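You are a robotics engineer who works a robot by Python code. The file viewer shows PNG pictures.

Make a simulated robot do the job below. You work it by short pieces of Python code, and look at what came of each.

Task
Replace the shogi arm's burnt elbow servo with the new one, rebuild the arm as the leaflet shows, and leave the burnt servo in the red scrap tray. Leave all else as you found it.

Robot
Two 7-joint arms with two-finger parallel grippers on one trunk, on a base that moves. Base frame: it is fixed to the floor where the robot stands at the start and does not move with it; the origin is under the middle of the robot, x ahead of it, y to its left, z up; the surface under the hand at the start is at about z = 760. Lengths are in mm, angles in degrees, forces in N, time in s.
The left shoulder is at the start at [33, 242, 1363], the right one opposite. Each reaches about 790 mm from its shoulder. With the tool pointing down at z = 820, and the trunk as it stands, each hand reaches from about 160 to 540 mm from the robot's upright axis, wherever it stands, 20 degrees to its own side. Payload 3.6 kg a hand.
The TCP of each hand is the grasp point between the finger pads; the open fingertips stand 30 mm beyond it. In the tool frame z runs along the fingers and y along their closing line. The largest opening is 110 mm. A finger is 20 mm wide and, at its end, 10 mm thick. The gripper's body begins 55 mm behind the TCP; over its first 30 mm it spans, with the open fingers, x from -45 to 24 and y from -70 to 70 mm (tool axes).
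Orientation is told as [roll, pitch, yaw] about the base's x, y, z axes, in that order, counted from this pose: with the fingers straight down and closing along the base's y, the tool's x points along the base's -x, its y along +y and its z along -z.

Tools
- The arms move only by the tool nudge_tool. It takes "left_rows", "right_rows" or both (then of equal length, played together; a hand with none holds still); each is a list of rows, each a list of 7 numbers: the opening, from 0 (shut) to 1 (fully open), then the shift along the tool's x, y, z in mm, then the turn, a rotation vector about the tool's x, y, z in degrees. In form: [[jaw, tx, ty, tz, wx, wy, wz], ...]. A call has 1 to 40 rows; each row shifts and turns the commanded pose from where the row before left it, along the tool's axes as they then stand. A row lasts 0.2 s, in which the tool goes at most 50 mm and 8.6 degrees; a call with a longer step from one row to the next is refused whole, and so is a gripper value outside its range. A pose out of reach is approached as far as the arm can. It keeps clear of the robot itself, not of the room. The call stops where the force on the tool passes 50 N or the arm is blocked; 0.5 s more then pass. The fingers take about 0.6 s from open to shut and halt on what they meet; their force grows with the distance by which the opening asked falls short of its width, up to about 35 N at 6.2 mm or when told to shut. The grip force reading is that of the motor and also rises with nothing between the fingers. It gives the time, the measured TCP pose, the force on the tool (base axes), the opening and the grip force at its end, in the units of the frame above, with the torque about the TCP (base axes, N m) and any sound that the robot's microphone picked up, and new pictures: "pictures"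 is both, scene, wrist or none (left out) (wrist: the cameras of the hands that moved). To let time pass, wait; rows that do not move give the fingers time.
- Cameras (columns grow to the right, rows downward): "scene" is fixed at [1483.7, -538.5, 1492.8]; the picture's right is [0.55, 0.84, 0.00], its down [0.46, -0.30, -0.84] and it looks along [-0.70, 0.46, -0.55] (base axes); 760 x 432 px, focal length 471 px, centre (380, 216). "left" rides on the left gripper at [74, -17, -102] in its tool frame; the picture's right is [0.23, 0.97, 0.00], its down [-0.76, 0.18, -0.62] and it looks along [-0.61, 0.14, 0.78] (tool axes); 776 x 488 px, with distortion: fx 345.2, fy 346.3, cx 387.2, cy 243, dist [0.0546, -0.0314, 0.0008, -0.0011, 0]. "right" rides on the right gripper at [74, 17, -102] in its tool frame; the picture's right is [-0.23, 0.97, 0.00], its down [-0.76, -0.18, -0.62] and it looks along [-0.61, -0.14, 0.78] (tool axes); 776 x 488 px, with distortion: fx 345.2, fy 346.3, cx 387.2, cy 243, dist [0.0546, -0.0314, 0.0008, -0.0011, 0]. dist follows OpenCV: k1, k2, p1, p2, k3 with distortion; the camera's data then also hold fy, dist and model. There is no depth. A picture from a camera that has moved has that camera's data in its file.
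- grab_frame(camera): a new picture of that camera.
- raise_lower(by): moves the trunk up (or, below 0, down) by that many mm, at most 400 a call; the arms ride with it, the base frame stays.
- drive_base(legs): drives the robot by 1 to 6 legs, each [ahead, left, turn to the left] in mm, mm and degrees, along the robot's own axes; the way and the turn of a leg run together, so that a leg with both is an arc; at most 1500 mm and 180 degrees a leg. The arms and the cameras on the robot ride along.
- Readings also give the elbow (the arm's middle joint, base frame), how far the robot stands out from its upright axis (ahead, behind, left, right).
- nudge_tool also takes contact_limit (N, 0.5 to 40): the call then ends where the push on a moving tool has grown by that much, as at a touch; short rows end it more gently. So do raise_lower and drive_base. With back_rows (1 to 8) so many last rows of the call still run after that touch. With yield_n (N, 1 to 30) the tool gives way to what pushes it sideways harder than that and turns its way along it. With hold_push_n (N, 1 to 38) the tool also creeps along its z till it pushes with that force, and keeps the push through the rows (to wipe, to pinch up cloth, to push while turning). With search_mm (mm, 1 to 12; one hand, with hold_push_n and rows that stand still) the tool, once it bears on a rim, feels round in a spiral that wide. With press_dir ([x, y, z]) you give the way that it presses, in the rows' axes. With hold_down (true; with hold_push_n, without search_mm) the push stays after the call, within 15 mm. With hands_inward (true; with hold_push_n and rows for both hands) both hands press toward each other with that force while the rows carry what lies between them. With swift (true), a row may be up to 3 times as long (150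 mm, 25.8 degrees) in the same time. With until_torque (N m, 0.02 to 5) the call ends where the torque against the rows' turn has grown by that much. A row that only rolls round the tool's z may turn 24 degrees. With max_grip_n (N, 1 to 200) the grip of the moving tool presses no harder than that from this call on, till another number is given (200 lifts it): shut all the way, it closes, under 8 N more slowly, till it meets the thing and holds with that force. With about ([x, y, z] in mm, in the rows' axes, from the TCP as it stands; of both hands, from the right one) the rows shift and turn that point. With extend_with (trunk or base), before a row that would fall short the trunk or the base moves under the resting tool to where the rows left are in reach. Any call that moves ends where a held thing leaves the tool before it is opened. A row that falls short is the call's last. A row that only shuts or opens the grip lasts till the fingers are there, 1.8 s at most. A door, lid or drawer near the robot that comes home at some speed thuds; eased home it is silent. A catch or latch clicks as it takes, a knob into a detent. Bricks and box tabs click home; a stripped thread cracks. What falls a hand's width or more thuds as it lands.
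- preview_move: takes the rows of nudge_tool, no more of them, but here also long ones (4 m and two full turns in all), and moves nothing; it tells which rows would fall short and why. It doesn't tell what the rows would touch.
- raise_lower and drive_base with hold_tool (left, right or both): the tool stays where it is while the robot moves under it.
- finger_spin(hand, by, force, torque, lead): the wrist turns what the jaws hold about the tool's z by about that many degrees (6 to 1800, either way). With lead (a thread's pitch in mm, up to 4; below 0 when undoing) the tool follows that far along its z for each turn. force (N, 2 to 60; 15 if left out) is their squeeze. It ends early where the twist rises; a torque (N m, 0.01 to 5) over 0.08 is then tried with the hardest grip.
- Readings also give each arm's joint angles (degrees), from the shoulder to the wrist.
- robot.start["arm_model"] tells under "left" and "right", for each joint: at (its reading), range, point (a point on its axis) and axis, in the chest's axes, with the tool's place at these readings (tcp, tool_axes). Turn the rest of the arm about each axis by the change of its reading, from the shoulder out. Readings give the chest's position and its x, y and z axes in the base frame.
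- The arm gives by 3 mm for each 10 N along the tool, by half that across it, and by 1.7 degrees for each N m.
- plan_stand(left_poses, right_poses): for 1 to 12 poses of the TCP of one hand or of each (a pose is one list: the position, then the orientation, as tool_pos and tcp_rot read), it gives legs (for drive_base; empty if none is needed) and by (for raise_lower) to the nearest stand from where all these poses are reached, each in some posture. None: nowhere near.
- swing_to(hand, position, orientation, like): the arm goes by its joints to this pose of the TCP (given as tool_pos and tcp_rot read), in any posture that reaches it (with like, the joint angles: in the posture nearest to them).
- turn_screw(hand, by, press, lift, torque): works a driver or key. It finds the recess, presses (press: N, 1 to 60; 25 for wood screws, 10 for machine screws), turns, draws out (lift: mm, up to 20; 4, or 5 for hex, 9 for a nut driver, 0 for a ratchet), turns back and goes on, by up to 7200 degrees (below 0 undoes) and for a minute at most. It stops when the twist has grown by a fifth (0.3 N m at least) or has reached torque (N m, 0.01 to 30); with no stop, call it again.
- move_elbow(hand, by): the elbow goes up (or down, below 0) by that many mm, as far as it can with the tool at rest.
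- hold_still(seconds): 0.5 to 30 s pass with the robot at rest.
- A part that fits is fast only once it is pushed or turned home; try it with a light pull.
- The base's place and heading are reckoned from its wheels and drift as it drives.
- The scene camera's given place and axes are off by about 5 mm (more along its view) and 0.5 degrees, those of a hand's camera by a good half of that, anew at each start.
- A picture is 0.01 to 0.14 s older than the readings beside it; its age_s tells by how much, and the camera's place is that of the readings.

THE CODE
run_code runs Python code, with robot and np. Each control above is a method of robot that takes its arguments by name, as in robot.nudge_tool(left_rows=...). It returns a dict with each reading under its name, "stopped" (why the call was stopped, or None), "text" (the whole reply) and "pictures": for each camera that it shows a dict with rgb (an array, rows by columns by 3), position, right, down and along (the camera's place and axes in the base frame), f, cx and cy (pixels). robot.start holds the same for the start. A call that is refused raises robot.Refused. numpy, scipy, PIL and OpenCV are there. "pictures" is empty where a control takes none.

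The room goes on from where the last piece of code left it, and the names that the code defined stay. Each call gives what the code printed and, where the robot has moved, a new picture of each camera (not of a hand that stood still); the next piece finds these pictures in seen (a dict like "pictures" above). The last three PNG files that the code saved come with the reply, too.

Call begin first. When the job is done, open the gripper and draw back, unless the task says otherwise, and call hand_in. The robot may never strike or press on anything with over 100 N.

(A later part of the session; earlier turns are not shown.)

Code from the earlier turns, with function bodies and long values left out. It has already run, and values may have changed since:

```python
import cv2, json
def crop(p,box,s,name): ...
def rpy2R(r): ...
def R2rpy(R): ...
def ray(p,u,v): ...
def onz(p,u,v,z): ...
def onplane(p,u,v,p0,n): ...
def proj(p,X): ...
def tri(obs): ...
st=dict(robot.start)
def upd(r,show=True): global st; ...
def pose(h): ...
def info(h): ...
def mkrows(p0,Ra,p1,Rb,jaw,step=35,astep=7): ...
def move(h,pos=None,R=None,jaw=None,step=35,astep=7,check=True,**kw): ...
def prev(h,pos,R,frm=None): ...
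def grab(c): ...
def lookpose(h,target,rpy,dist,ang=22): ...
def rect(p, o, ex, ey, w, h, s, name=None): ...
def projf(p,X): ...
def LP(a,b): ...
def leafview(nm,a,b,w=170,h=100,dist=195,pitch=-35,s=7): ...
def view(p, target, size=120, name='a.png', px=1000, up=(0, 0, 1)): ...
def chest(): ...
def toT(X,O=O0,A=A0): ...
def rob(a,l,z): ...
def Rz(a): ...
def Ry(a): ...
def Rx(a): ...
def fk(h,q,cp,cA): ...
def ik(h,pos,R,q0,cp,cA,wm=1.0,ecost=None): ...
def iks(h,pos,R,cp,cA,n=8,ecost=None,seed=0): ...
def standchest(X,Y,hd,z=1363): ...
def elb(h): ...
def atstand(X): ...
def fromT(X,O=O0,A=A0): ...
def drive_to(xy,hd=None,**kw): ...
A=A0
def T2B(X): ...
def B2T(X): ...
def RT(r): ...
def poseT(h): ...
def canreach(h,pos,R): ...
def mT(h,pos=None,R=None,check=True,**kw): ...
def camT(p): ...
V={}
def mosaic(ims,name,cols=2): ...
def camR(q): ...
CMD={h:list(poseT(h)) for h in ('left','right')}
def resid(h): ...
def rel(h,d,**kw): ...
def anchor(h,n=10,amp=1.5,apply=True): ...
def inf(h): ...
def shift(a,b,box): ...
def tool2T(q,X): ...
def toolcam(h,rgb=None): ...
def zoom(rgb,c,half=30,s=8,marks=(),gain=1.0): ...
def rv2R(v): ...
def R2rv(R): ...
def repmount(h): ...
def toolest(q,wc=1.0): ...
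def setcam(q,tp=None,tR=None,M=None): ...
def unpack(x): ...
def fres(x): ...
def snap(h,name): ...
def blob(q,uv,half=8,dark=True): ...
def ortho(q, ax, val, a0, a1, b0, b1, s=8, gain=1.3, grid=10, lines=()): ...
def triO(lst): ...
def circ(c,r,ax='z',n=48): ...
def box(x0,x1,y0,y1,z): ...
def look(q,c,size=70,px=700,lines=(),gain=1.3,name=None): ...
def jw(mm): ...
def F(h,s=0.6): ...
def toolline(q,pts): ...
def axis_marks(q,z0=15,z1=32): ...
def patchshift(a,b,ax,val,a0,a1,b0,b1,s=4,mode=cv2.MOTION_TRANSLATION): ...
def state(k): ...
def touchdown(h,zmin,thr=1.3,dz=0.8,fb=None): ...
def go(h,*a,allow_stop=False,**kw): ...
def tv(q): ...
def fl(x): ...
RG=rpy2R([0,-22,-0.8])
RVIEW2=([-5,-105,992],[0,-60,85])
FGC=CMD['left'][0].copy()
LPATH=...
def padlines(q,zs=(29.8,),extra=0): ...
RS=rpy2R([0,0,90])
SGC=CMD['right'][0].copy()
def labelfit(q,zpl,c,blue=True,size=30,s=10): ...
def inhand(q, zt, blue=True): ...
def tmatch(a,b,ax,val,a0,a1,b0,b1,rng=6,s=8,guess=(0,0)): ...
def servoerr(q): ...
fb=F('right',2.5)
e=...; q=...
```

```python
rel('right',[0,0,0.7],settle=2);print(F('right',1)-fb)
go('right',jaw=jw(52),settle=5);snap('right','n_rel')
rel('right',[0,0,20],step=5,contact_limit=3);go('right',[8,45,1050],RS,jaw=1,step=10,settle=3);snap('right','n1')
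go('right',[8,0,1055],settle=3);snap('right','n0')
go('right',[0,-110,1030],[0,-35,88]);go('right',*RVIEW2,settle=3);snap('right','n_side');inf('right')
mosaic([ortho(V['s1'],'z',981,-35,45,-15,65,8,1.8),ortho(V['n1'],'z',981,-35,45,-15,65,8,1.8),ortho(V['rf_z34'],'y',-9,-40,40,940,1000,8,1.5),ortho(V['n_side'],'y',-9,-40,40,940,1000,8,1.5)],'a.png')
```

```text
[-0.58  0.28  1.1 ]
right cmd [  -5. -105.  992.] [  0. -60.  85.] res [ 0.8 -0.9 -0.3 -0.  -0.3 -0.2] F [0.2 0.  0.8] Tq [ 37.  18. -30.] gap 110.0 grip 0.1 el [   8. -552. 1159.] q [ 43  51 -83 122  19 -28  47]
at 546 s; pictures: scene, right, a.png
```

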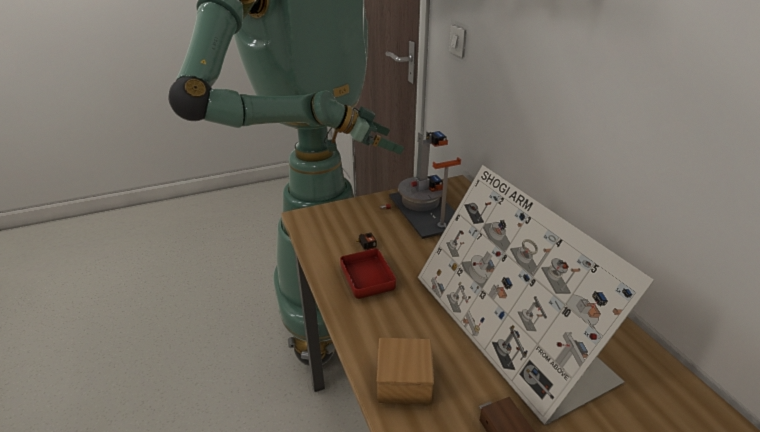

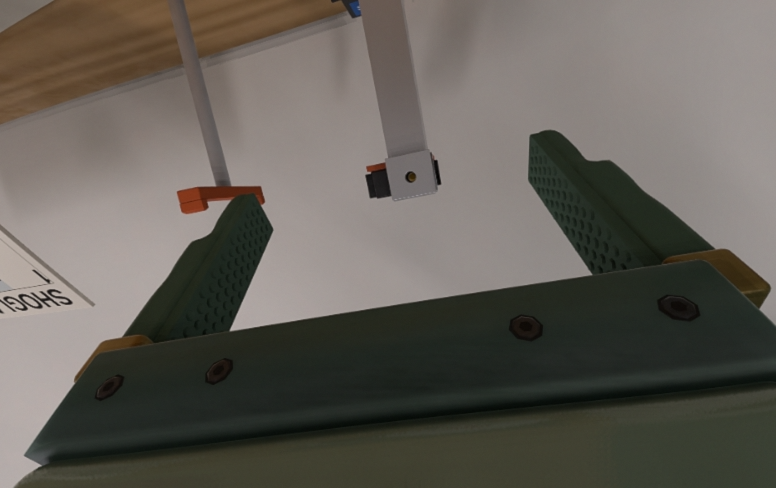

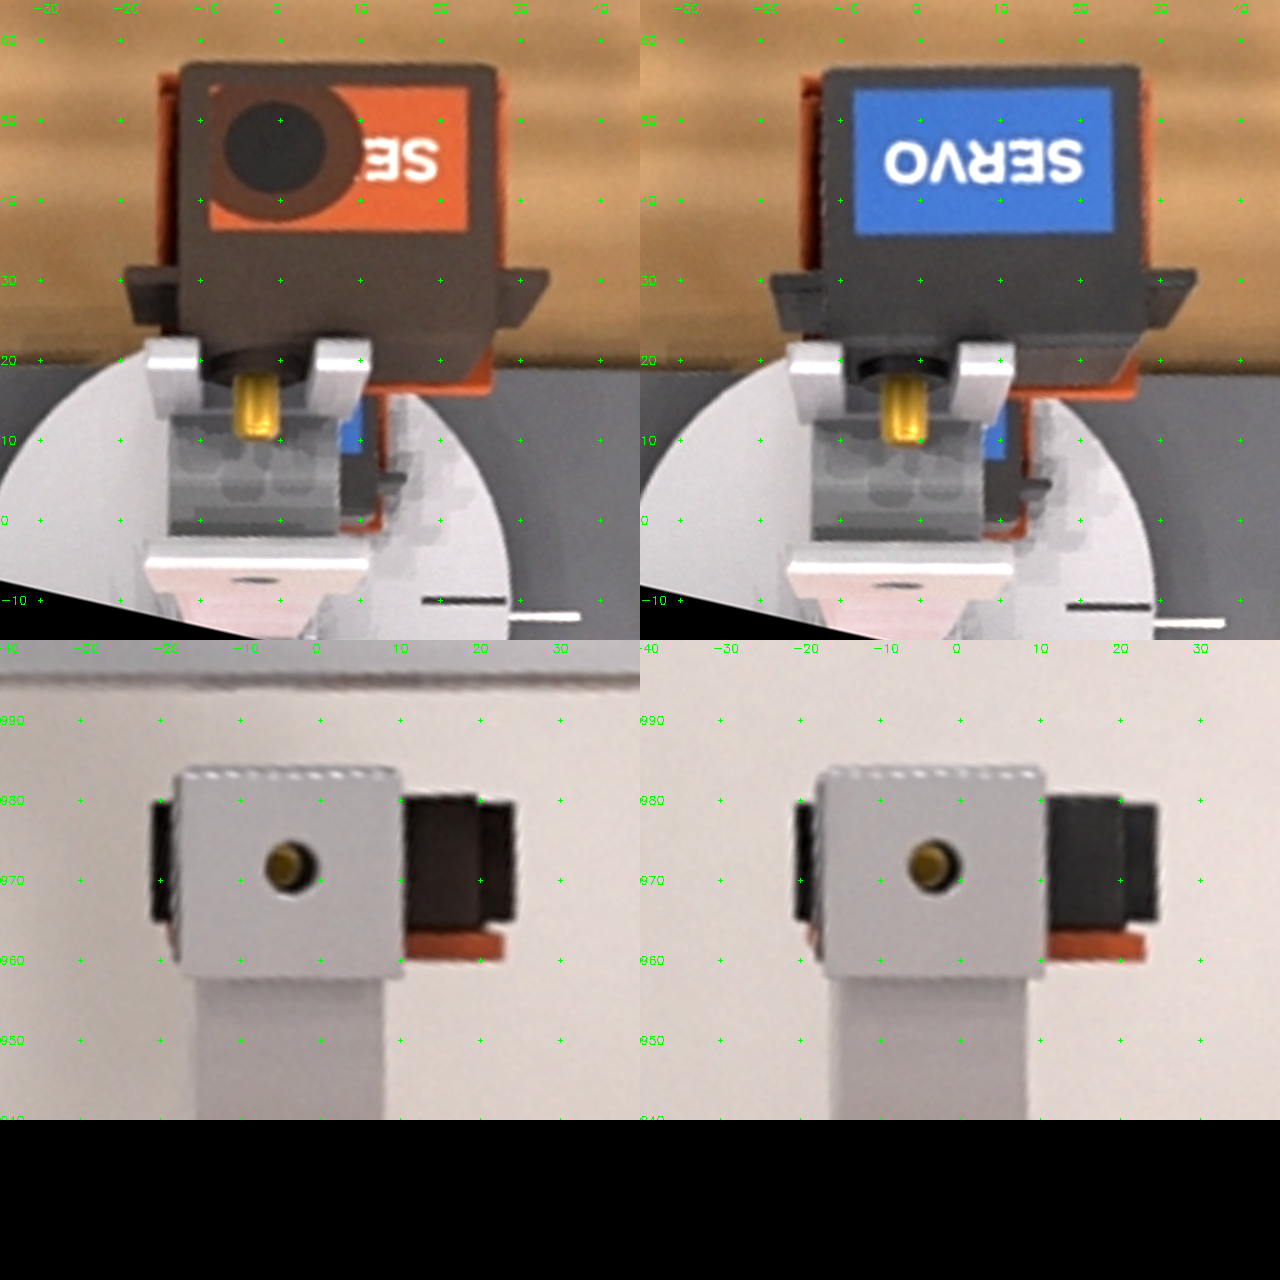

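```python
for X,R in LPATH[-2::-1]:
    go('left',X,R,step=12,astep=2);inf('left')
    if B2T(st['left_elbow'])[1]>135: raise RuntimeError('elbow out')
go('left',FGC+[0,2.3,60],RG,step=10)
go('left',FGC+[0,2.3,34],RG,step=5,settle=3,contact_limit=3);inf('left');ql=snap('left','lb34');qr=snap('right','rb34');print(ql['ep'],R2rpy(ql['eR']),V['lf_z34']['ep'],R2rpy(V['lf_z34']['eR']))
mosaic([ortho(V['rf_z34'],'y',-9,-55,75,945,1030,6),ortho(qr,'y',-9,-55,75,945,1030,6)],'a.png')
mosaic([ortho(V[k],'z',981,-10,70,-20,65,7,1.6) for k in ('lf_grip','lf_z24','lb34')],'b.png',3)
mosaic([ortho(V[k],'z',z,0,130,-15,25,9,1.3) for k,z in (('lf_grip',981),('lf_z34',1015),('lb34',1015))],'c.png',1)
```

```text
left cmd [ 160.   70. 1350.] [  0.  -29.   -0.8] res [-1.4 -0.3  0.2  0.1 -0.   0.2] F [-0.1 -0.3 -2.4] Tq [ 13.  34. -10.] gap 19.5 grip 34.8 el [-142.  114. 1321.] q [  88   -7  -29   61   88 -139   65]
left cmd [ 150.   50. 1270.] [ -0.  -26.   -0.8] res [ 0.1  0.3  0.2  0.   0.  -0.1] F [-0.3  0.  -2.1] Tq [-11.  49.  20.] gap 19.5 grip 35.2 el [-152.  114. 1262.] q [  77   -6  -34   71   87 -138   68]
left cmd [ 125.   20. 1170.] [  0.  -22.   -0.8] res [-0.9 -0.9  0.6 -0.1 -0.1  0.1] F [ 0.1  0.2 -1.9] Tq [ 12.  -8. -20.] gap 19.5 grip 34.7 el [-174.  108. 1188.] q [  64   -4  -39   81   83 -137   72]
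left cmd [  77.76    3.82 1093.98] [  0.  -22.   -0.8] res [ 0.6 -0.2  0.4 -0.1 -0.2  0.2] F [ 0.2 -0.9 -1.5] Tq [-32.  54. -10.] gap 19.5 grip 35.4 el [-218.  109. 1122.] q [  50    1  -43   94   76 -133   73]
left cmd [  77.76    6.12 1017.98] [  0.  -22.   -0.8] res [ 0.4 -1.1  1.6 -0.1 -0.2  0.1] F [-0.3 -0.2 -1.6] Tq [-18.  37. -20.] gap 19.5 grip 34.7 el [-244.  112. 1096.] q [  44    3  -47   90   63 -115   61]
[  78.83    5.66 1018.43] [ -0.06 -22.17  -0.73] [  78.6     2.83 1016.9 ] [  0.1  -22.01  -0.67]
at 558 s; pictures: scene, left, a.png, b.png, c.png
```

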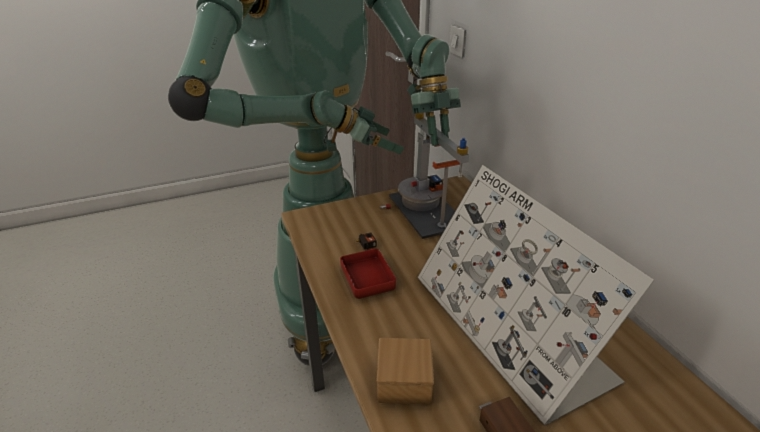

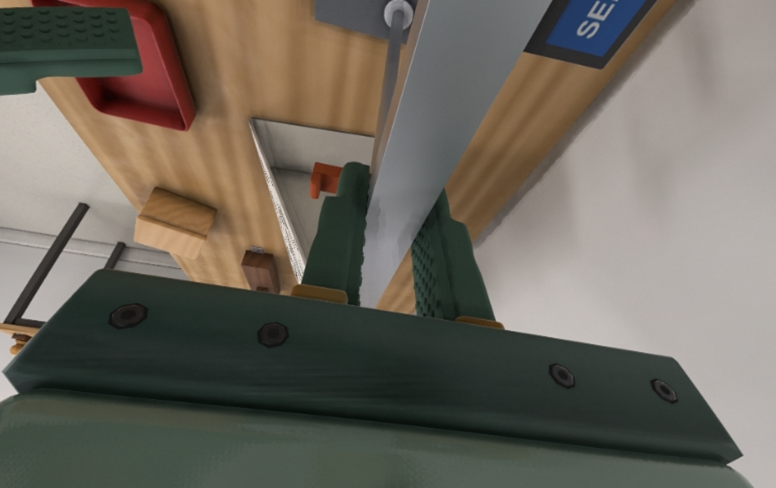

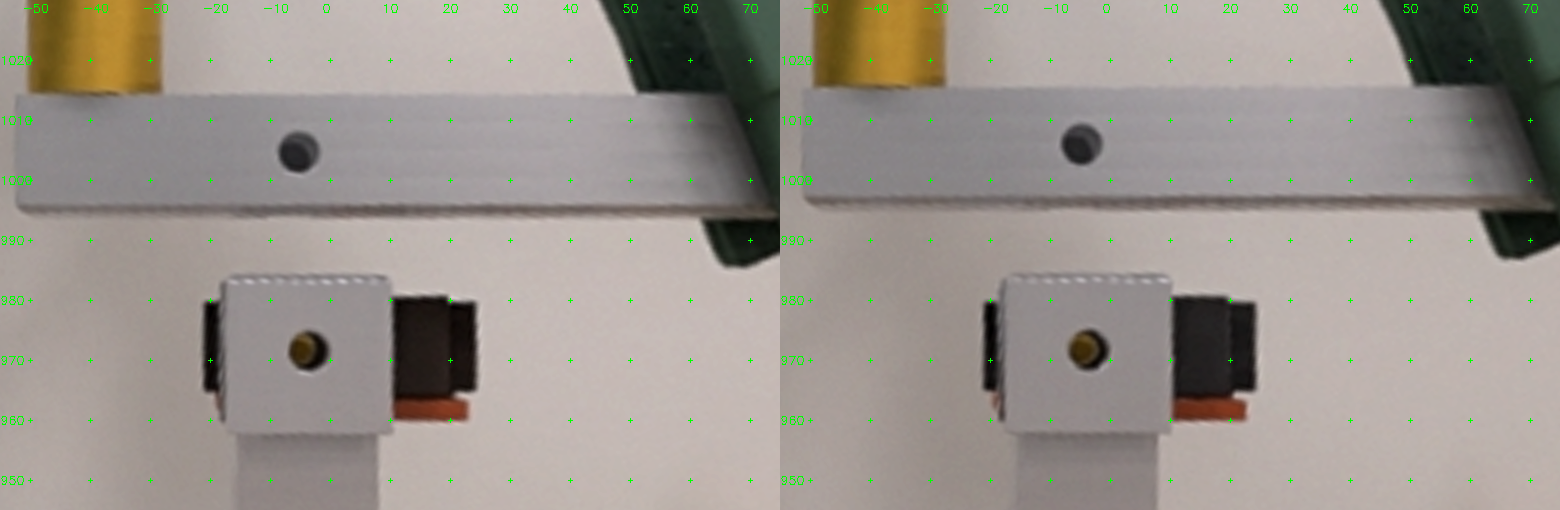

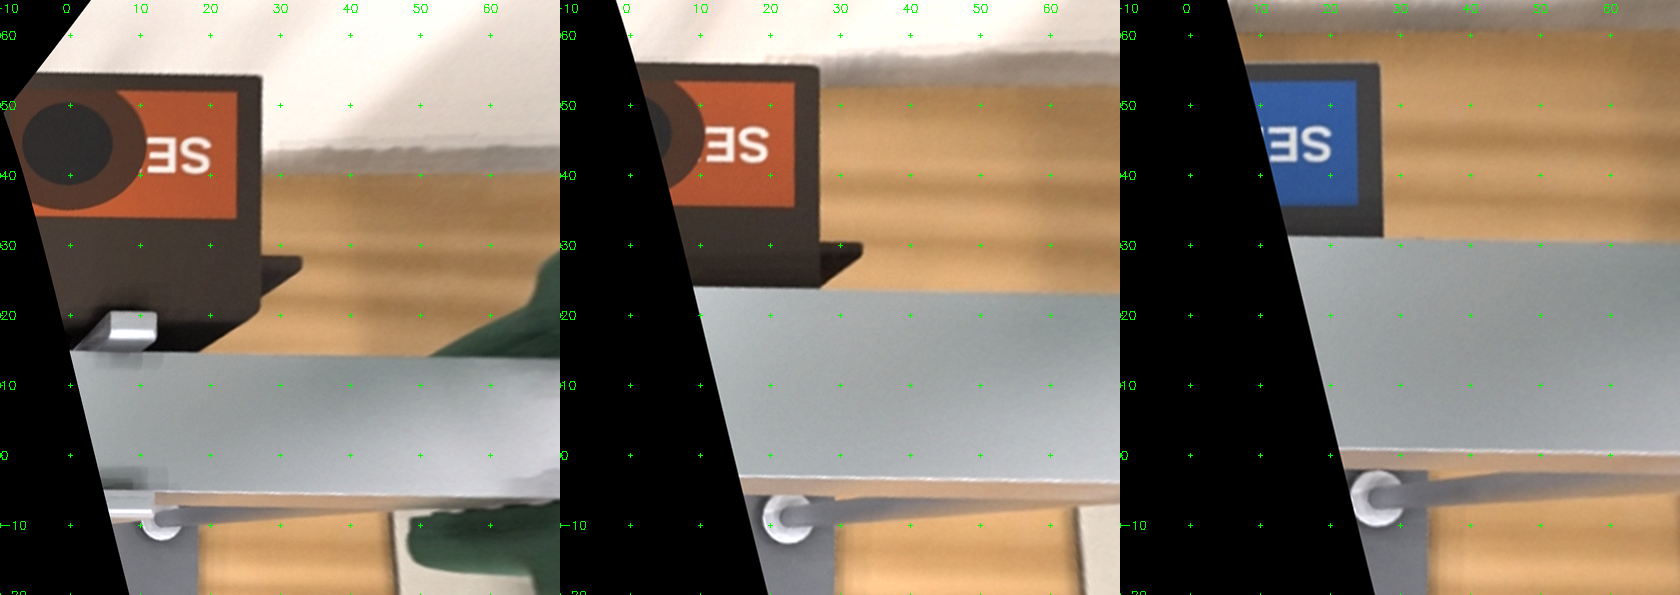

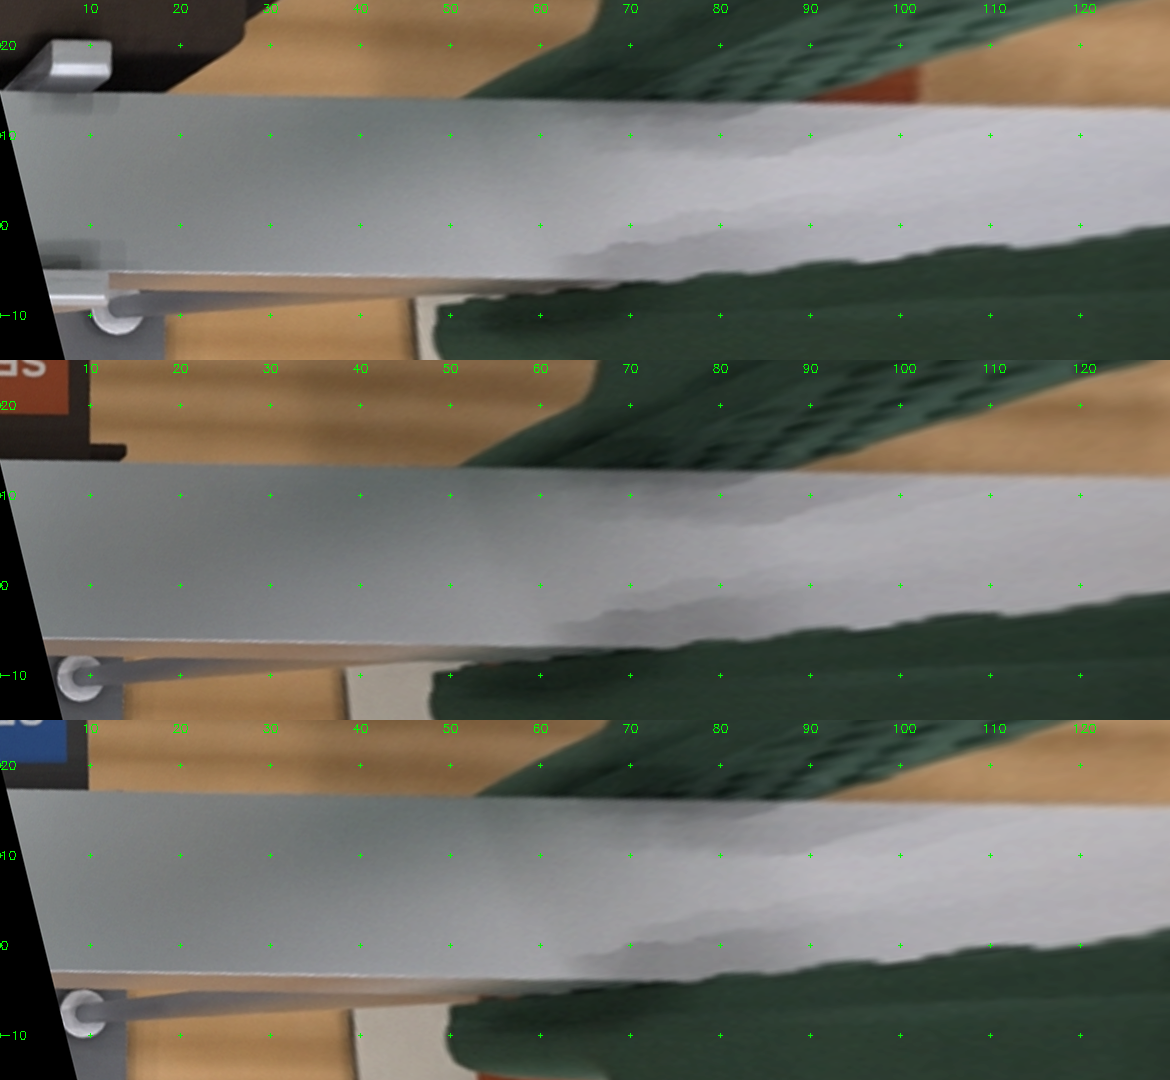

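```python
def edge1d(q,o,along,across,n,w,s=10):
    im=rect(q,np.array(o,float),np.array(across,float),np.array(along,float),w,n,s).astype(float).mean(0);return im
def labely(q):
    pr=edge1d(q,[17,30,981],[1,0,0],[0,1,0],5,10);d=np.abs(pr[:,2]-pr[:,0]);lo,hi=np.median(d[22:34]) if False else d[:45].min(),np.median(d[70:85])
    k=np.where(d[:80]<(lo+hi)/2)[0][-1];return 30+(k+0.5)/10
print([round(labely(V[k]),2) for k in ('lf5','lf_grip','lf_z12','lf_z24','lf_z34','lb34')],V['lf_grip']['ep'])
def foreerr(ql,qr,dz):
    r=V['lf_grip'];ey=(labely(ql)-labely(r))-(ql['ep'][1]-r['ep'][1])+0.6-84*np.radians(R2rpy(r['eR'])[2]-R2rpy(ql['eR'])[2])*0
    rr=V['rf3'];c,cc=tmatch(rr,qr,'y',-8,-22,14,950,960,rng=3) if False else tmatch(rr,qr,'y',-8,-20,13,935,955,rng=3)
    w,cw=tmatch(rr,qr,'y',5,-53,-22,985,1004,rng=4,guess=(0,dz))
    h,ch=tmatch(rr,qr,'y',-8,-10,4,964,978,rng=3)
    ex=c[0]-w[0]
    print('   ex %.2f ey %.2f'%(ex,ey),'column',c,cc,'hole',h,ch,'cw',w,cw);return np.array([ex,ey]),w[1]-h[1]
e,hz=foreerr(ql,qr,34)
for dz in (28,25,24):
    go('left',np.r_[CMD['left'][0][:2]+np.clip(e,-1.5,1.5)*0.7,FGC[2]+dz],step=2,settle=3,contact_limit=3);ql=snap('left','lb');qr=snap('right','rb');print(dz,CMD['left'][0],ql['ep'],F('left',1));e,hz=foreerr(ql,qr,dz)
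mosaic([ortho(V['rf3'],'y',-9,-55,75,945,1030,6),ortho(qr,'y',-9,-55,75,945,1030,6)],'a.png')
```

```text
[np.float64(33.45), np.float64(33.85), np.float64(33.55), np.float64(35.55), np.float64(35.75), np.float64(35.75)] [ 78.43   3.58 983.43]
   ex 0.25 ey 0.42 column [-0.5   0.88] 0.99 hole [-0.38  0.75] 0.94 cw [-0.75 37.  ] 0.93
28 [  77.93    6.42 1011.98] [  77.45    7.83 1011.77] [-0.25 -0.26 -2.7 ]
   ex 0.50 ey -0.95 column [-0.5  1. ] 0.99 hole [-0.38  0.75] 0.93 cw [-1.   29.75] 0.96
25 [  78.28    5.75 1008.98] [  78.53    6.93 1008.8 ] [ 0.19 -0.88 -2.3 ]
   ex 0.25 ey -0.55 column [-0.5  1. ] 0.99 hole [-0.38  0.75] 0.94 cw [-0.75 27.75] 0.96
24 [  78.46    5.36 1007.98] [  78.64    5.79 1008.2 ] [-0.35 -0.28 -1.7 ]
   ex 0.38 ey 0.29 column [-0.5   0.88] 0.99 hole [-0.38  0.75] 0.94 cw [-0.88 26.38] 0.97
at 564 s; pictures: scene, left, a.png
```

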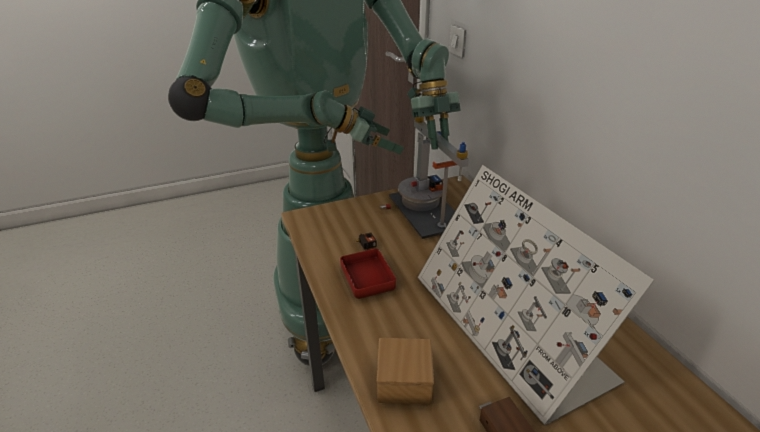

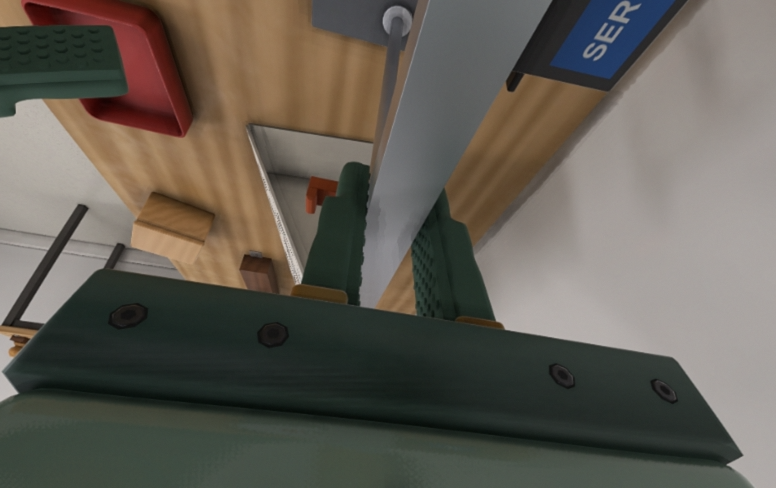

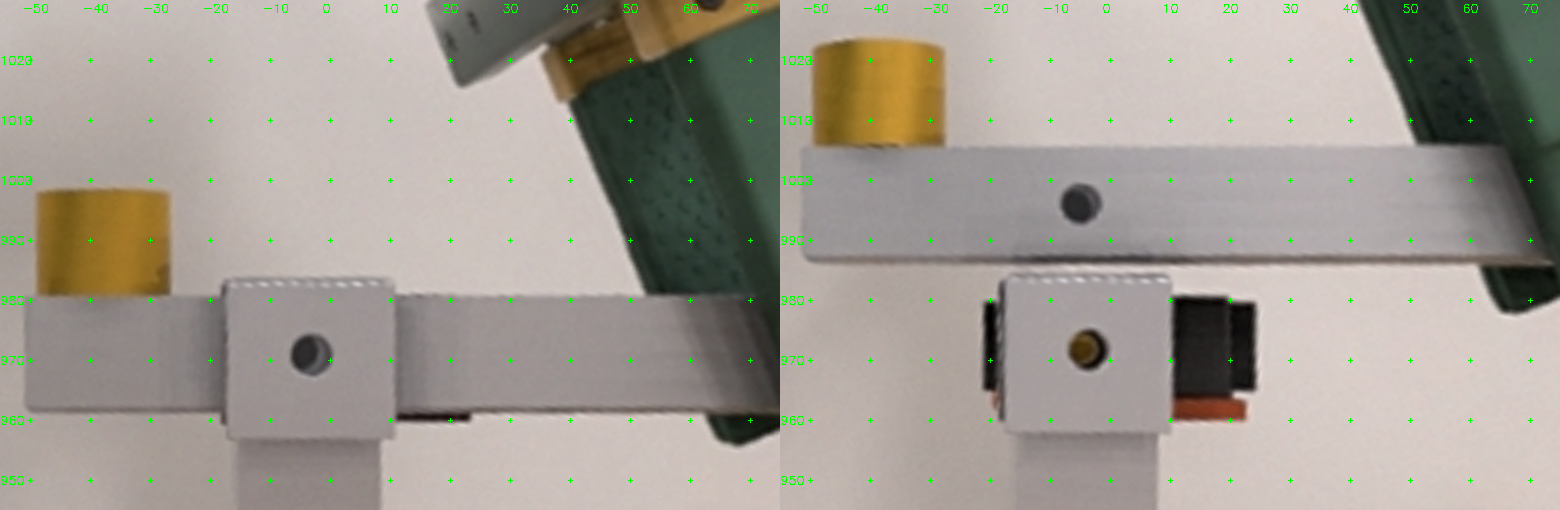

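```python
fbl=F('left',2.5);tb=Rz(-A)@st['left_torque'];print(fbl,tb)
for dz in (22.5,21,20,19,17.5,16,14.5,13,11.5,10,8.5,7,5.5,4):
    go('left',np.r_[CMD['left'][0][:2]+np.clip(e,-1,1)*0.5,FGC[2]+dz],step=2,settle=2,contact_limit=4);f=F('left',1.2)-fbl;ql=snap('left','lb');qr=snap('right','rb')
    print(dz,CMD['left'][0],ql['ep'],f,np.round((Rz(-A)@st['left_torque']-tb)*1000));e,hz=foreerr(ql,qr,dz)
    if dz<19: e[1]=min(e[1],0)*0.5
    if f[2]>1.8 or hz-dz>2.8: print('stop');break
mosaic([ortho(V['rf3'],'y',-9,-55,75,945,1030,6),ortho(qr,'y',-9,-55,75,945,1030,6)],'a.png')
```

```text
[-0.69  0.36 -2.  ] [-0.    0.05 -0.02]
22.5 [  78.64    5.51 1006.48] [  79.11    6.17 1006.43] [ 1.34 -0.53  0.5 ] [  4. -20.   0.]
   ex -0.50 ey 1.01 column [-0.5  1. ] 0.99 hole [-0.38  0.75] 0.94 cw [ 0.  24.5] 0.98
21 [  78.39    6.01 1004.98] [  78.66    5.95 1005.  ] [-0.91 -1.02  0.  ] [ 0.  0. 20.]
   ex 0.25 ey 0.03 column [-0.5  1. ] 0.99 hole [-0.38  0.88] 0.95 cw [-0.75 22.88] 0.98
20 [  78.52    6.02 1003.98] [  78.81    6.08 1004.  ] [-0.11 -0.43 -0.1 ] [12. -8. 20.]
   ex -0.25 ey -0.00 column [-0.5  1. ] 0.99 hole [-0.5   0.88] 0.95 cw [-0.25 21.62] 0.99
19 [  78.39    6.02 1002.98] [  78.69    5.68 1002.3 ] [ 1.06 -0.18  0.5 ] [-29.  -6.   0.]
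   ex -0.38 ey 0.09 column [-0.5   0.88] 0.99 hole [-0.38  0.75] 0.96 cw [-0.12 20.5 ] 0.99
17.5 [  78.21    6.07 1001.48] [  78.76    5.53 1001.1 ] [ 0.76  0.27 -0.3 ] [-11. -43.  10.]
   ex -0.25 ey 0.25 column [-0.5   0.75] 0.99 hole [-0.38  0.75] 0.96 cw [-0.25 19.12] 0.99
16 [ 78.08   6.07 999.98] [ 78.23   6.2  999.63] [ 1.3  -0.33 -0.1 ] [-19. -55.  10.]
   ex 0.25 ey 0.17 column [-0.5  1. ] 0.99 hole [-0.5   0.88] 0.95 cw [-0.75 17.25] 0.99
14.5 [ 78.21   6.07 998.48] [ 78.17   6.08 998.47] [ 0.95 -0.61 -0.6 ] [-13. -34. 100.]
   ex 0.38 ey -0.10 column [-0.62  1.  ] 0.99 hole [-0.38  0.88] 0.95 cw [-1. 16.] 0.99
13 [ 78.39   6.04 996.98] [ 78.96   6.64 996.43] [ 1.8  -1.24 -0.5 ] [ -9. -53.  50.]
   ex -0.25 ey 0.04 column [-0.5  1. ] 0.99 hole [-0.5   0.88] 0.96 cw [-0.25 14.25] 0.99
11.5 [ 78.27   6.04 995.48] [ 78.26   5.91 995.63] [-0.1  -0.94  0.2 ] [ 24. -15.  20.]
   ex -0.12 ey 0.46 column [-0.5   1.12] 0.99 hole [-0.38  0.75] 0.96 cw [-0.38 13.  ] 0.99
10 [ 78.21   6.04 993.98] [ 78.56   6.46 993.47] [ 0.9  -1.34 -0.2 ] [ -7. -63.  40.]
   ex 0.12 ey -0.28 column [-0.62  1.  ] 0.99 hole [-0.5   0.75] 0.95 cw [-0.75 11.25] 0.99
8.5 [ 78.27   5.97 992.48] [ 78.77   6.17 992.47] [ 0.89 -0.83  0.2 ] [ 40. -42.  80.]
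   ex -0.25 ey -0.30 column [-0.5  1. ] 0.99 hole [-0.38  0.88] 0.95 cw [-0.25 10.  ] 0.99
7 [ 78.14   5.9  990.98] [ 77.97   5.88 991.2 ] [ 0.99 -0.81 -0.1 ] [ 16. -27.  20.]
   ex -0.25 ey -0.10 column [-0.62  1.  ] 0.99 hole [-0.38  0.75] 0.95 cw [-0.38  8.75] 0.99
5.5 [ 78.02   5.87 989.48] [ 78.1    6.52 989.8 ] [ 1.18 -1.69 -0.7 ] [-11. -43.  20.]
   ex 0.00 ey -0.14 column [-0.5  1. ] 0.99 hole [-0.38  0.75] 0.96 cw [-0.5  7.5] 0.99
4 [ 78.02   5.84 987.98] [ 78.51   6.19 987.77] [ 0.11 -1.    0.1 ] [ -9. -53.  30.]
   ex 0.12 ey -0.11 column [-0.5  1. ] 0.99 hole [-0.38  0.88] 0.96 cw [-0.62  5.5 ] 0.99
at 595 s; pictures: scene, left, a.png
```

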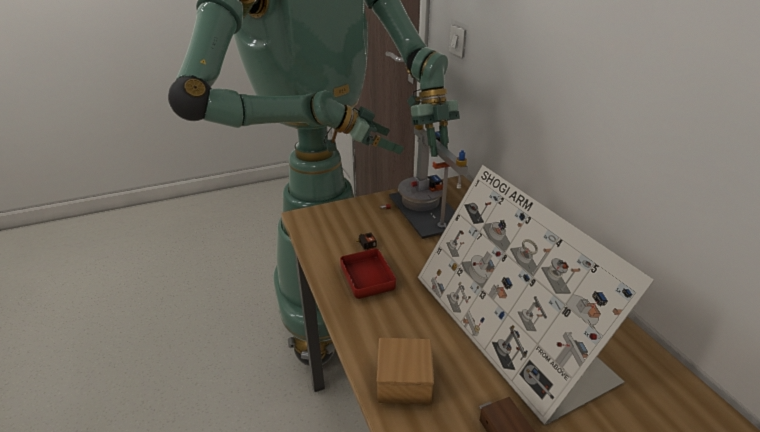

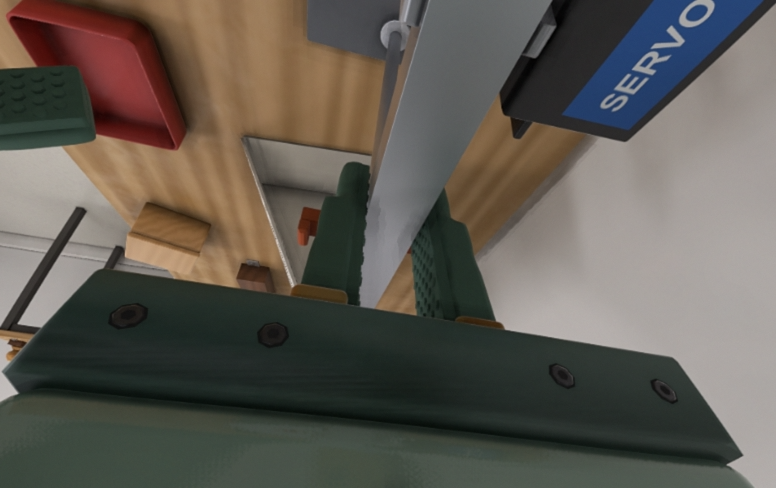

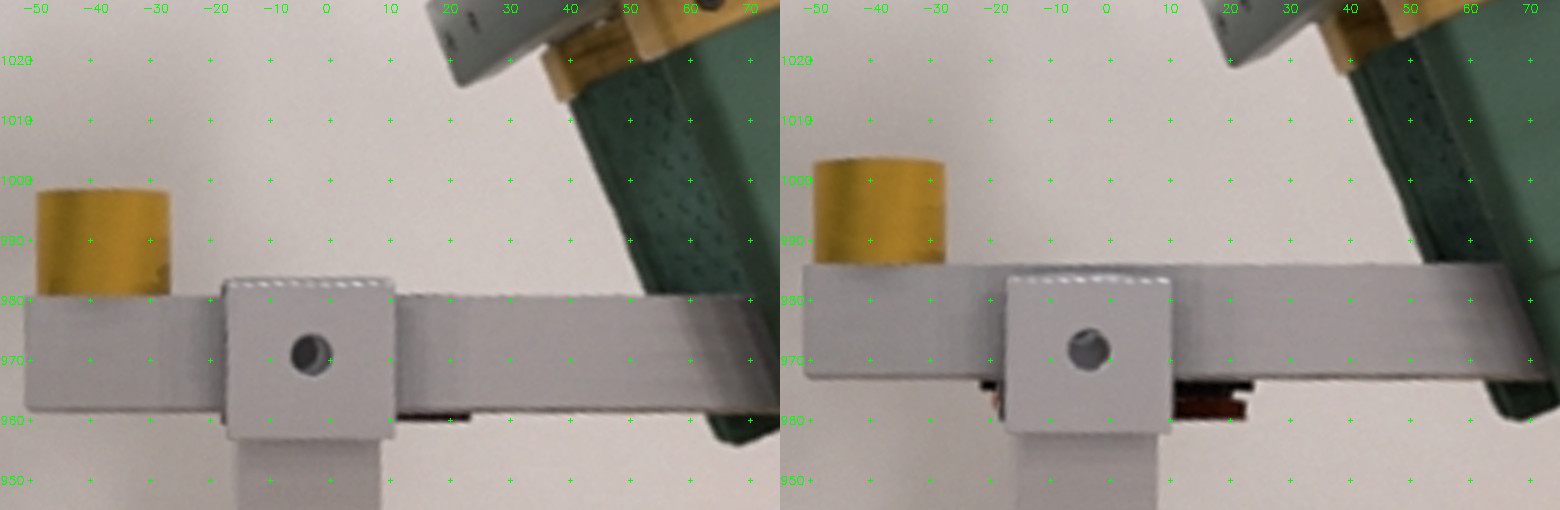

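```python
RG2=rpy2R([0,-22,-0.5])
go('left',[78.3,4.2,FGC[2]+2.5],RG2,step=0.8,settle=2,contact_limit=4);print(F('left',1.2)-fbl)
e=np.zeros(2)
for dz in (1.5,0.7,0,-0.7,-1.4):
    go('left',np.r_[CMD['left'][0][:2]+[e[0]*0.5,0],FGC[2]+dz],step=2,settle=2,contact_limit=6);f=F('left',1.5)-fbl;ql=snap('left','lb');qr=snap('right','rb')
    print(dz,CMD['left'][0],ql['ep'],f,np.round((Rz(-A)@st['left_torque']-tb)*1000));e,hz=foreerr(ql,qr,dz);e[0]+=0.2
    if f[2]>1.8: break
mosaic([ortho(V['rf3'],'y',-9,-55,25,945,1005,10),ortho(qr,'y',-9,-55,25,945,1005,10)],'a.png')
mosaic([ortho(V[k],'z',981,-10,70,-20,65,9,1.6) for k in ('lf_grip','lb')],'b.png',2)
```

```text
[ 0.48 -0.81  0.4 ]
1.5 [ 78.3    4.2  985.48] [ 77.93   3.78 985.23] [0.37 0.18 0.3 ] [ 13. -59. -10.]
   ex 0.88 ey -0.50 column [-0.38  0.38] 0.99 hole [-0.38  0.5 ] 0.95 cw [-1.25  3.  ] 0.99
0.7 [ 78.84   4.2  984.68] [ 79.27   4.1  984.67] [ 0.09  0.53 -0.5 ] [  6. -29.  10.]
   ex -0.50 ey -0.72 column [-0.25  0.38] 0.99 hole [-0.12  0.5 ] 0.97 cw [0.25 2.83] 1.0
0 [ 78.69   4.2  983.98] [ 78.82   4.02 983.67] [1.1  1.06 0.5 ] [  6. -29.  40.]
   ex 0.25 ey -0.64 column [-0.25  0.38] 0.99 hole [-0.12  0.38] 0.98 cw [-0.5   1.75] 1.0
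-0.7 [ 78.91   4.2  983.28] [ 79.     4.35 983.73] [ 0.66 -0.67  0.  ] [-13. -34.  30.]
   ex 0.38 ey -0.07 column [-0.25  0.5 ] 0.99 hole [-0.25  0.5 ] 0.99 cw [-0.62  0.8 ] 1.0
-1.4 [ 79.2    4.2  982.58] [ 79.09   4.35 983.5 ] [-0.64 -0.85  0.6 ] [-21. -45.  60.]
   ex 0.38 ey -0.17 column [-0.25  0.5 ] 0.99 hole [-0.25  0.5 ] 0.99 cw [-0.62  0.73] 1.0
at 609 s; pictures: scene, left, a.png, b.png
```

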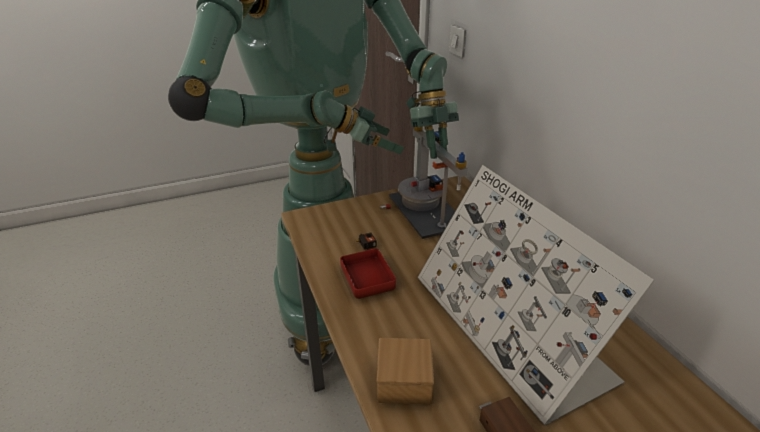

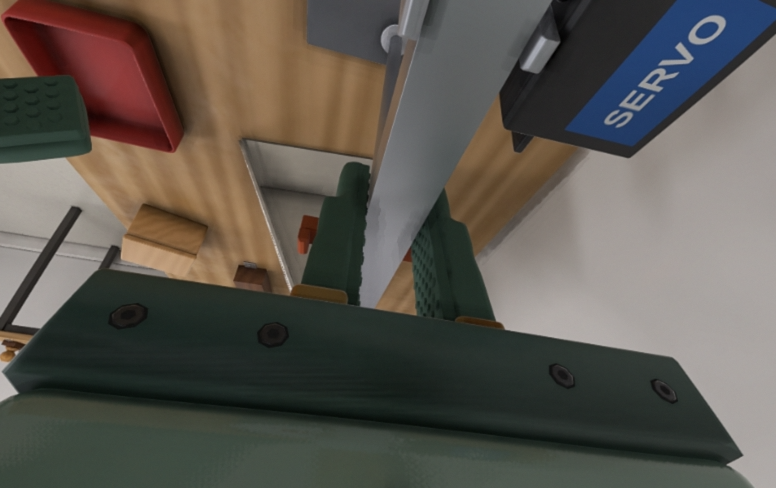

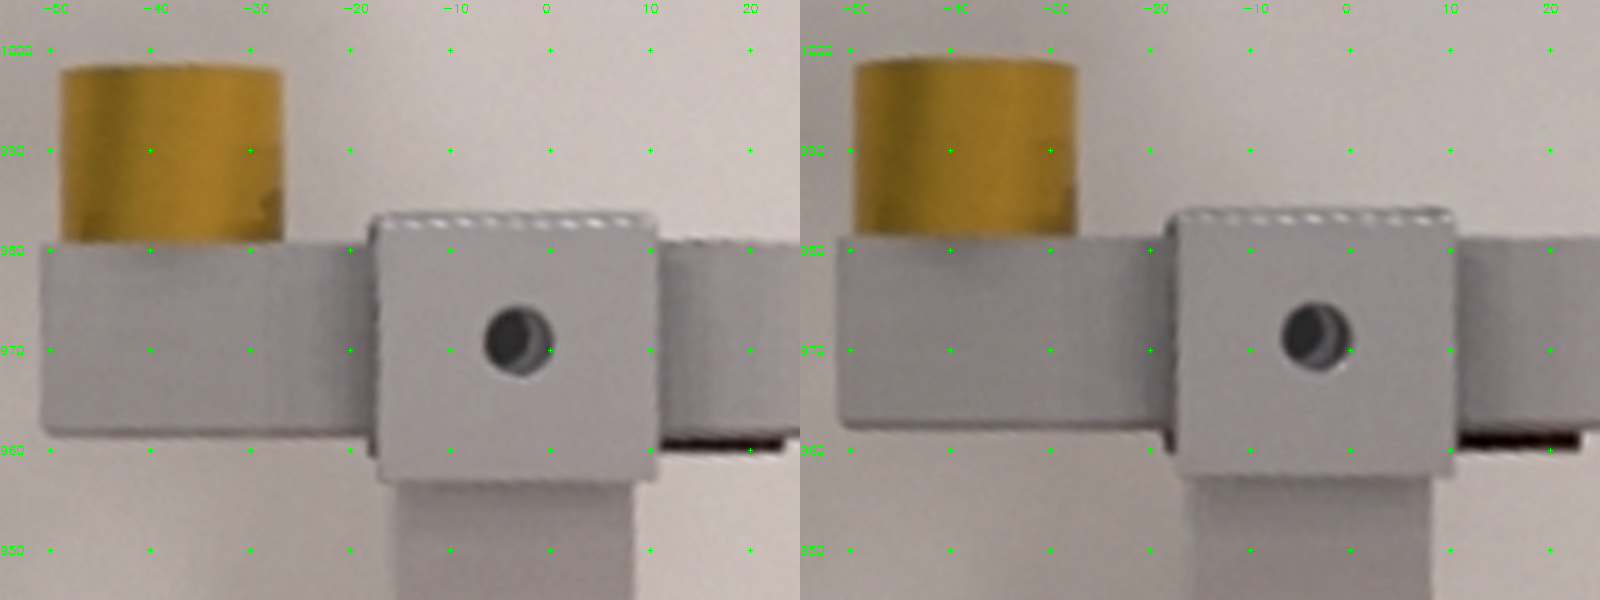

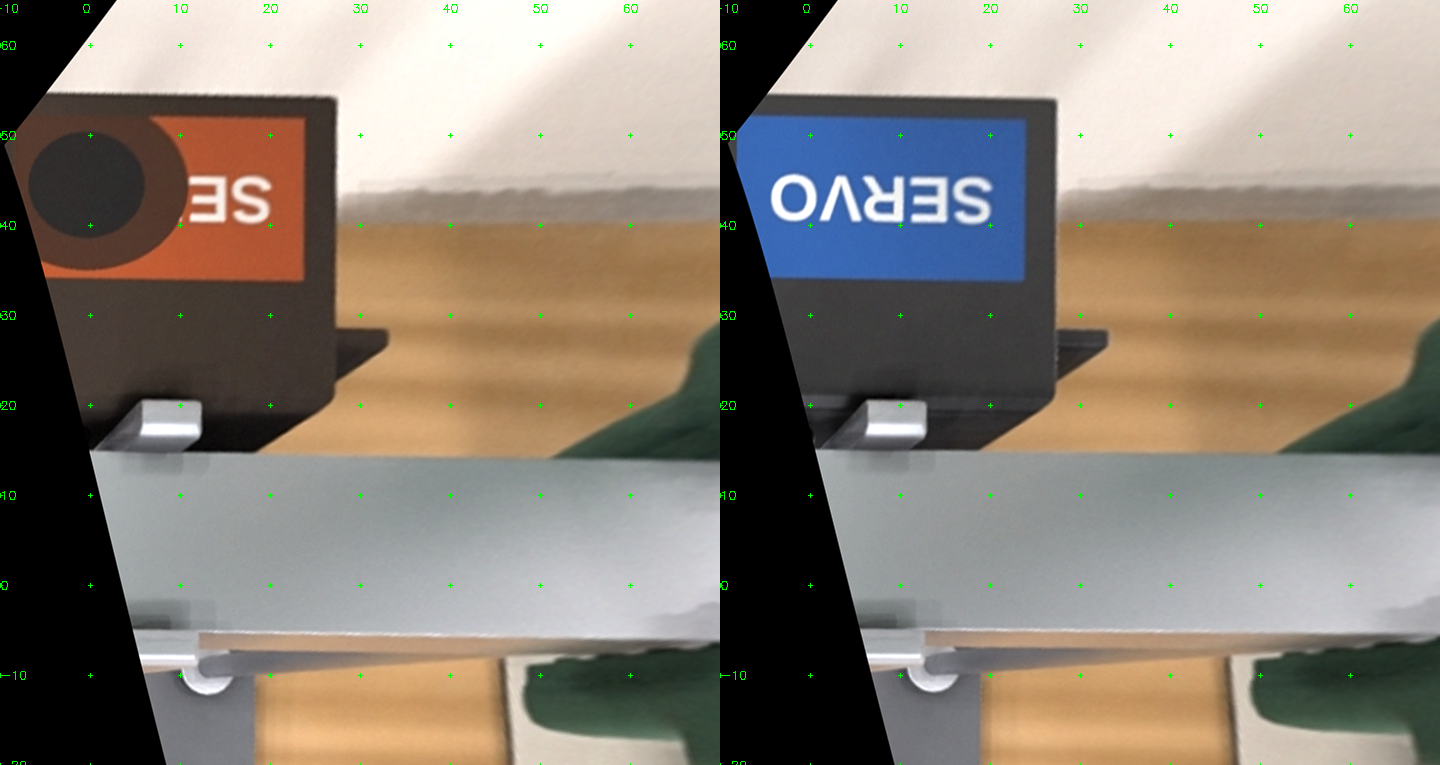

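```python
rel('left',[0.4,0,-0.3],settle=2);print(F('left',2)-fbl);ql=snap('left','lb');qr=snap('right','rb');foreerr(ql,qr,0)
go('left',jaw=jw(44),settle=6);qr=snap('right','rb_rel');ql=snap('left','lb_rel');foreerr(ql,qr,0)
rel('left',[0,0,45],step=6,contact_limit=3);go('left',FGC+[10,0,110],step=15);inf('left')
go('right',[20,-75,983],[0,-60,85],settle=3);q=snap('right','hole1');print(q['position'])
mosaic([ortho(V['side_ref'],'y',-9,-25,20,950,990,15),ortho(q,'y',-9,-25,20,950,990,15)],'a.png')
```

```text
[ 1.38  0.71 -1.  ]
   ex -0.75 ey -0.85 column [0.12 0.5 ] 0.99 hole [0.38 0.5 ] 0.99 cw [0.88 0.62] 1.0
   ex -0.88 ey -0.58 column [0.25 0.38] 0.99 hole [0.5  0.38] 0.99 cw [1.12 0.5 ] 1.0
left cmd [  87.76    3.82 1093.98] [  0.  -22.   -0.5] res [-0.3 -0.9  1.1 -0.1 -0.1  0.2] F [ 0.6 -0.2  0. ] Tq [ 14. -17. -10.] gap 44.7 grip 0.2 el [-214.  104. 1128.] q [  50   -1  -43   91   74 -131   71]
[  -4.21 -193.24  972.92]
at 618 s; pictures: scene, right, left, a.png
```

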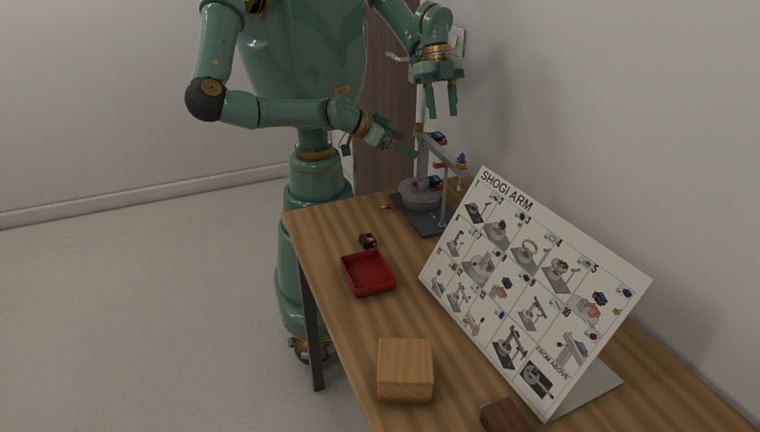

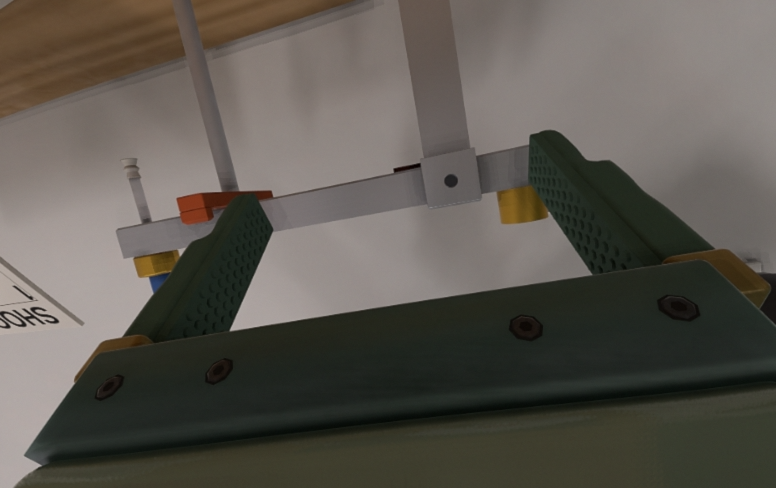

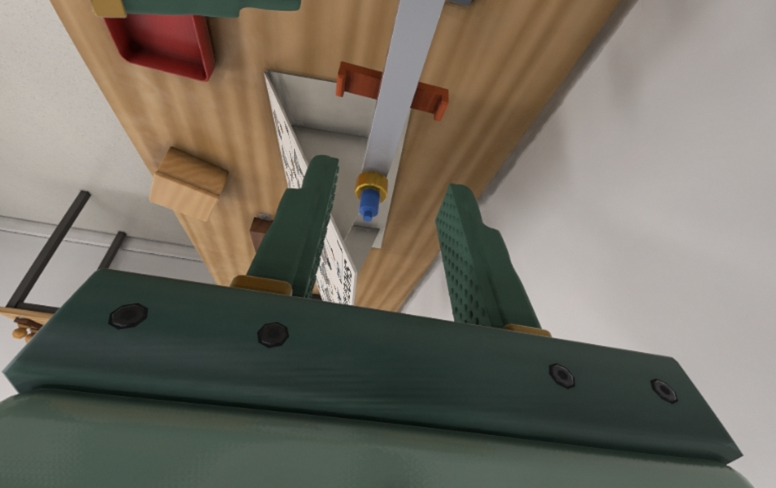

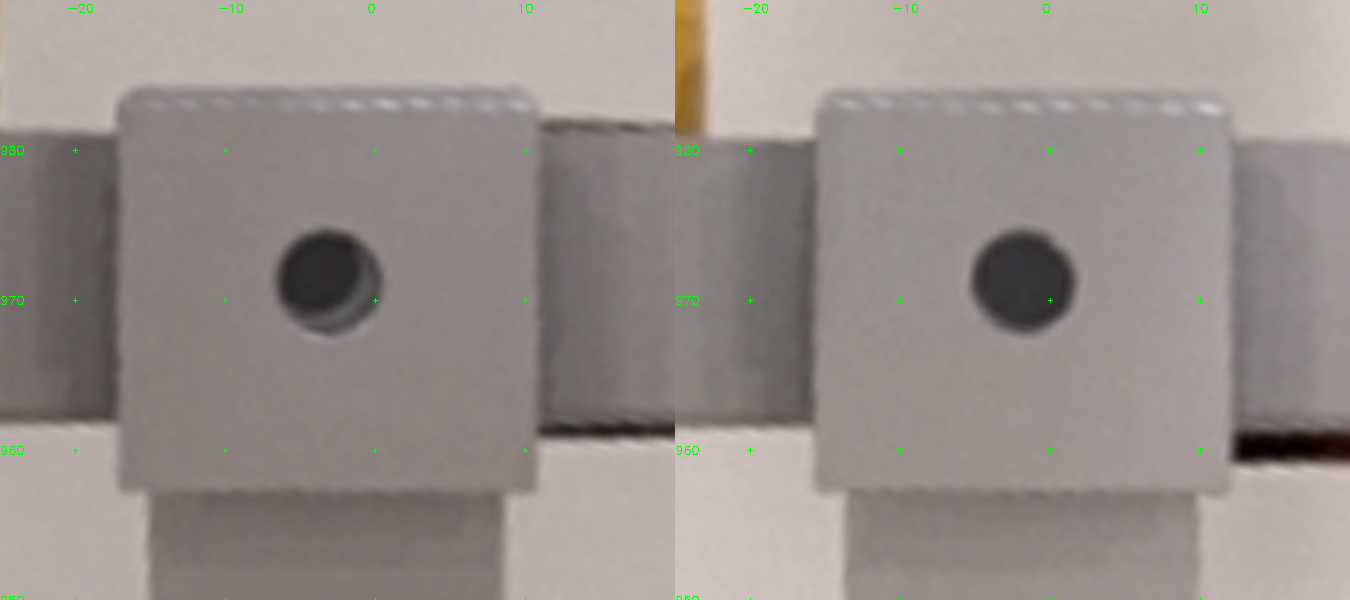

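```python
go('right',[0,-150,1020],[0,-30,88])
for X,rp in (([150,20,1180],[0,-30,0]),([180,50,1290],[0,-40,0]),([190,65,1390],[0,-45,0])):
    go('left',X,rp);inf('left')
    if B2T(st['left_elbow'])[1]>135: raise RuntimeError('elbow out')
go('right',[-10,-150,950],[0,0,80],jaw=jw(40));go('right',[-20,-140,850],step=20,settle=3);snap('right','pt0')
go('right',[-20,-100,825],[0,0,79.5],step=10,settle=3,contact_limit=4);q=snap('right','pt1');inf('right');print(q['ep'])
mosaic([ortho(V[k],'z',767,-45,5,-125,-75,14) for k in ('pt0','pt1')],'a.png')
```

```text
left cmd [ 150.   20. 1180.] [  0. -30.   0.] res [-0.   0.5  0.3 -0.1 -0.1  0.2] F [-0.2 -0.7  0.9] Tq [25. 26. 30.] gap 44.7 grip 0.0 el [-175.  103. 1186.] q [  63   -5  -39   80   70 -124   63]
left cmd [ 180.   50. 1290.] [  0. -40.   0.] res [ 0.1  0.9 -0.6  0.2 -0.2  0.2] F [ 0.1 -0.9  0.7] Tq [-29.  -6. -20.] gap 44.7 grip 0.0 el [-154.  118. 1248.] q [  75   -5  -33   75   70 -119   56]
left cmd [ 190.   65. 1390.] [  0. -45.   0.] res [ 0.6  0.4  2.   0.1 -0.1  0.1] F [-0.2  0.7  0.3] Tq [-4. 20. 70.] gap 44.7 grip 0.1 el [-143.  112. 1323.] q [  88   -6  -29   65   72 -118   52]
right cmd [ -20. -100.  825.] [ 0.   0.  79.5] res [ 0.7 -1.  -0.3 -0.1  0.  -0.2] F [-0.1 -1.   0.2] Tq [-29.  -6. -10.] gap 40.1 grip 0.0 el [  43. -340. 1168.] q [  65   15 -113   85   82  -71   51]
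[ -19.23 -100.28  825.57]
at 631 s; pictures: scene, right, left, a.png
```

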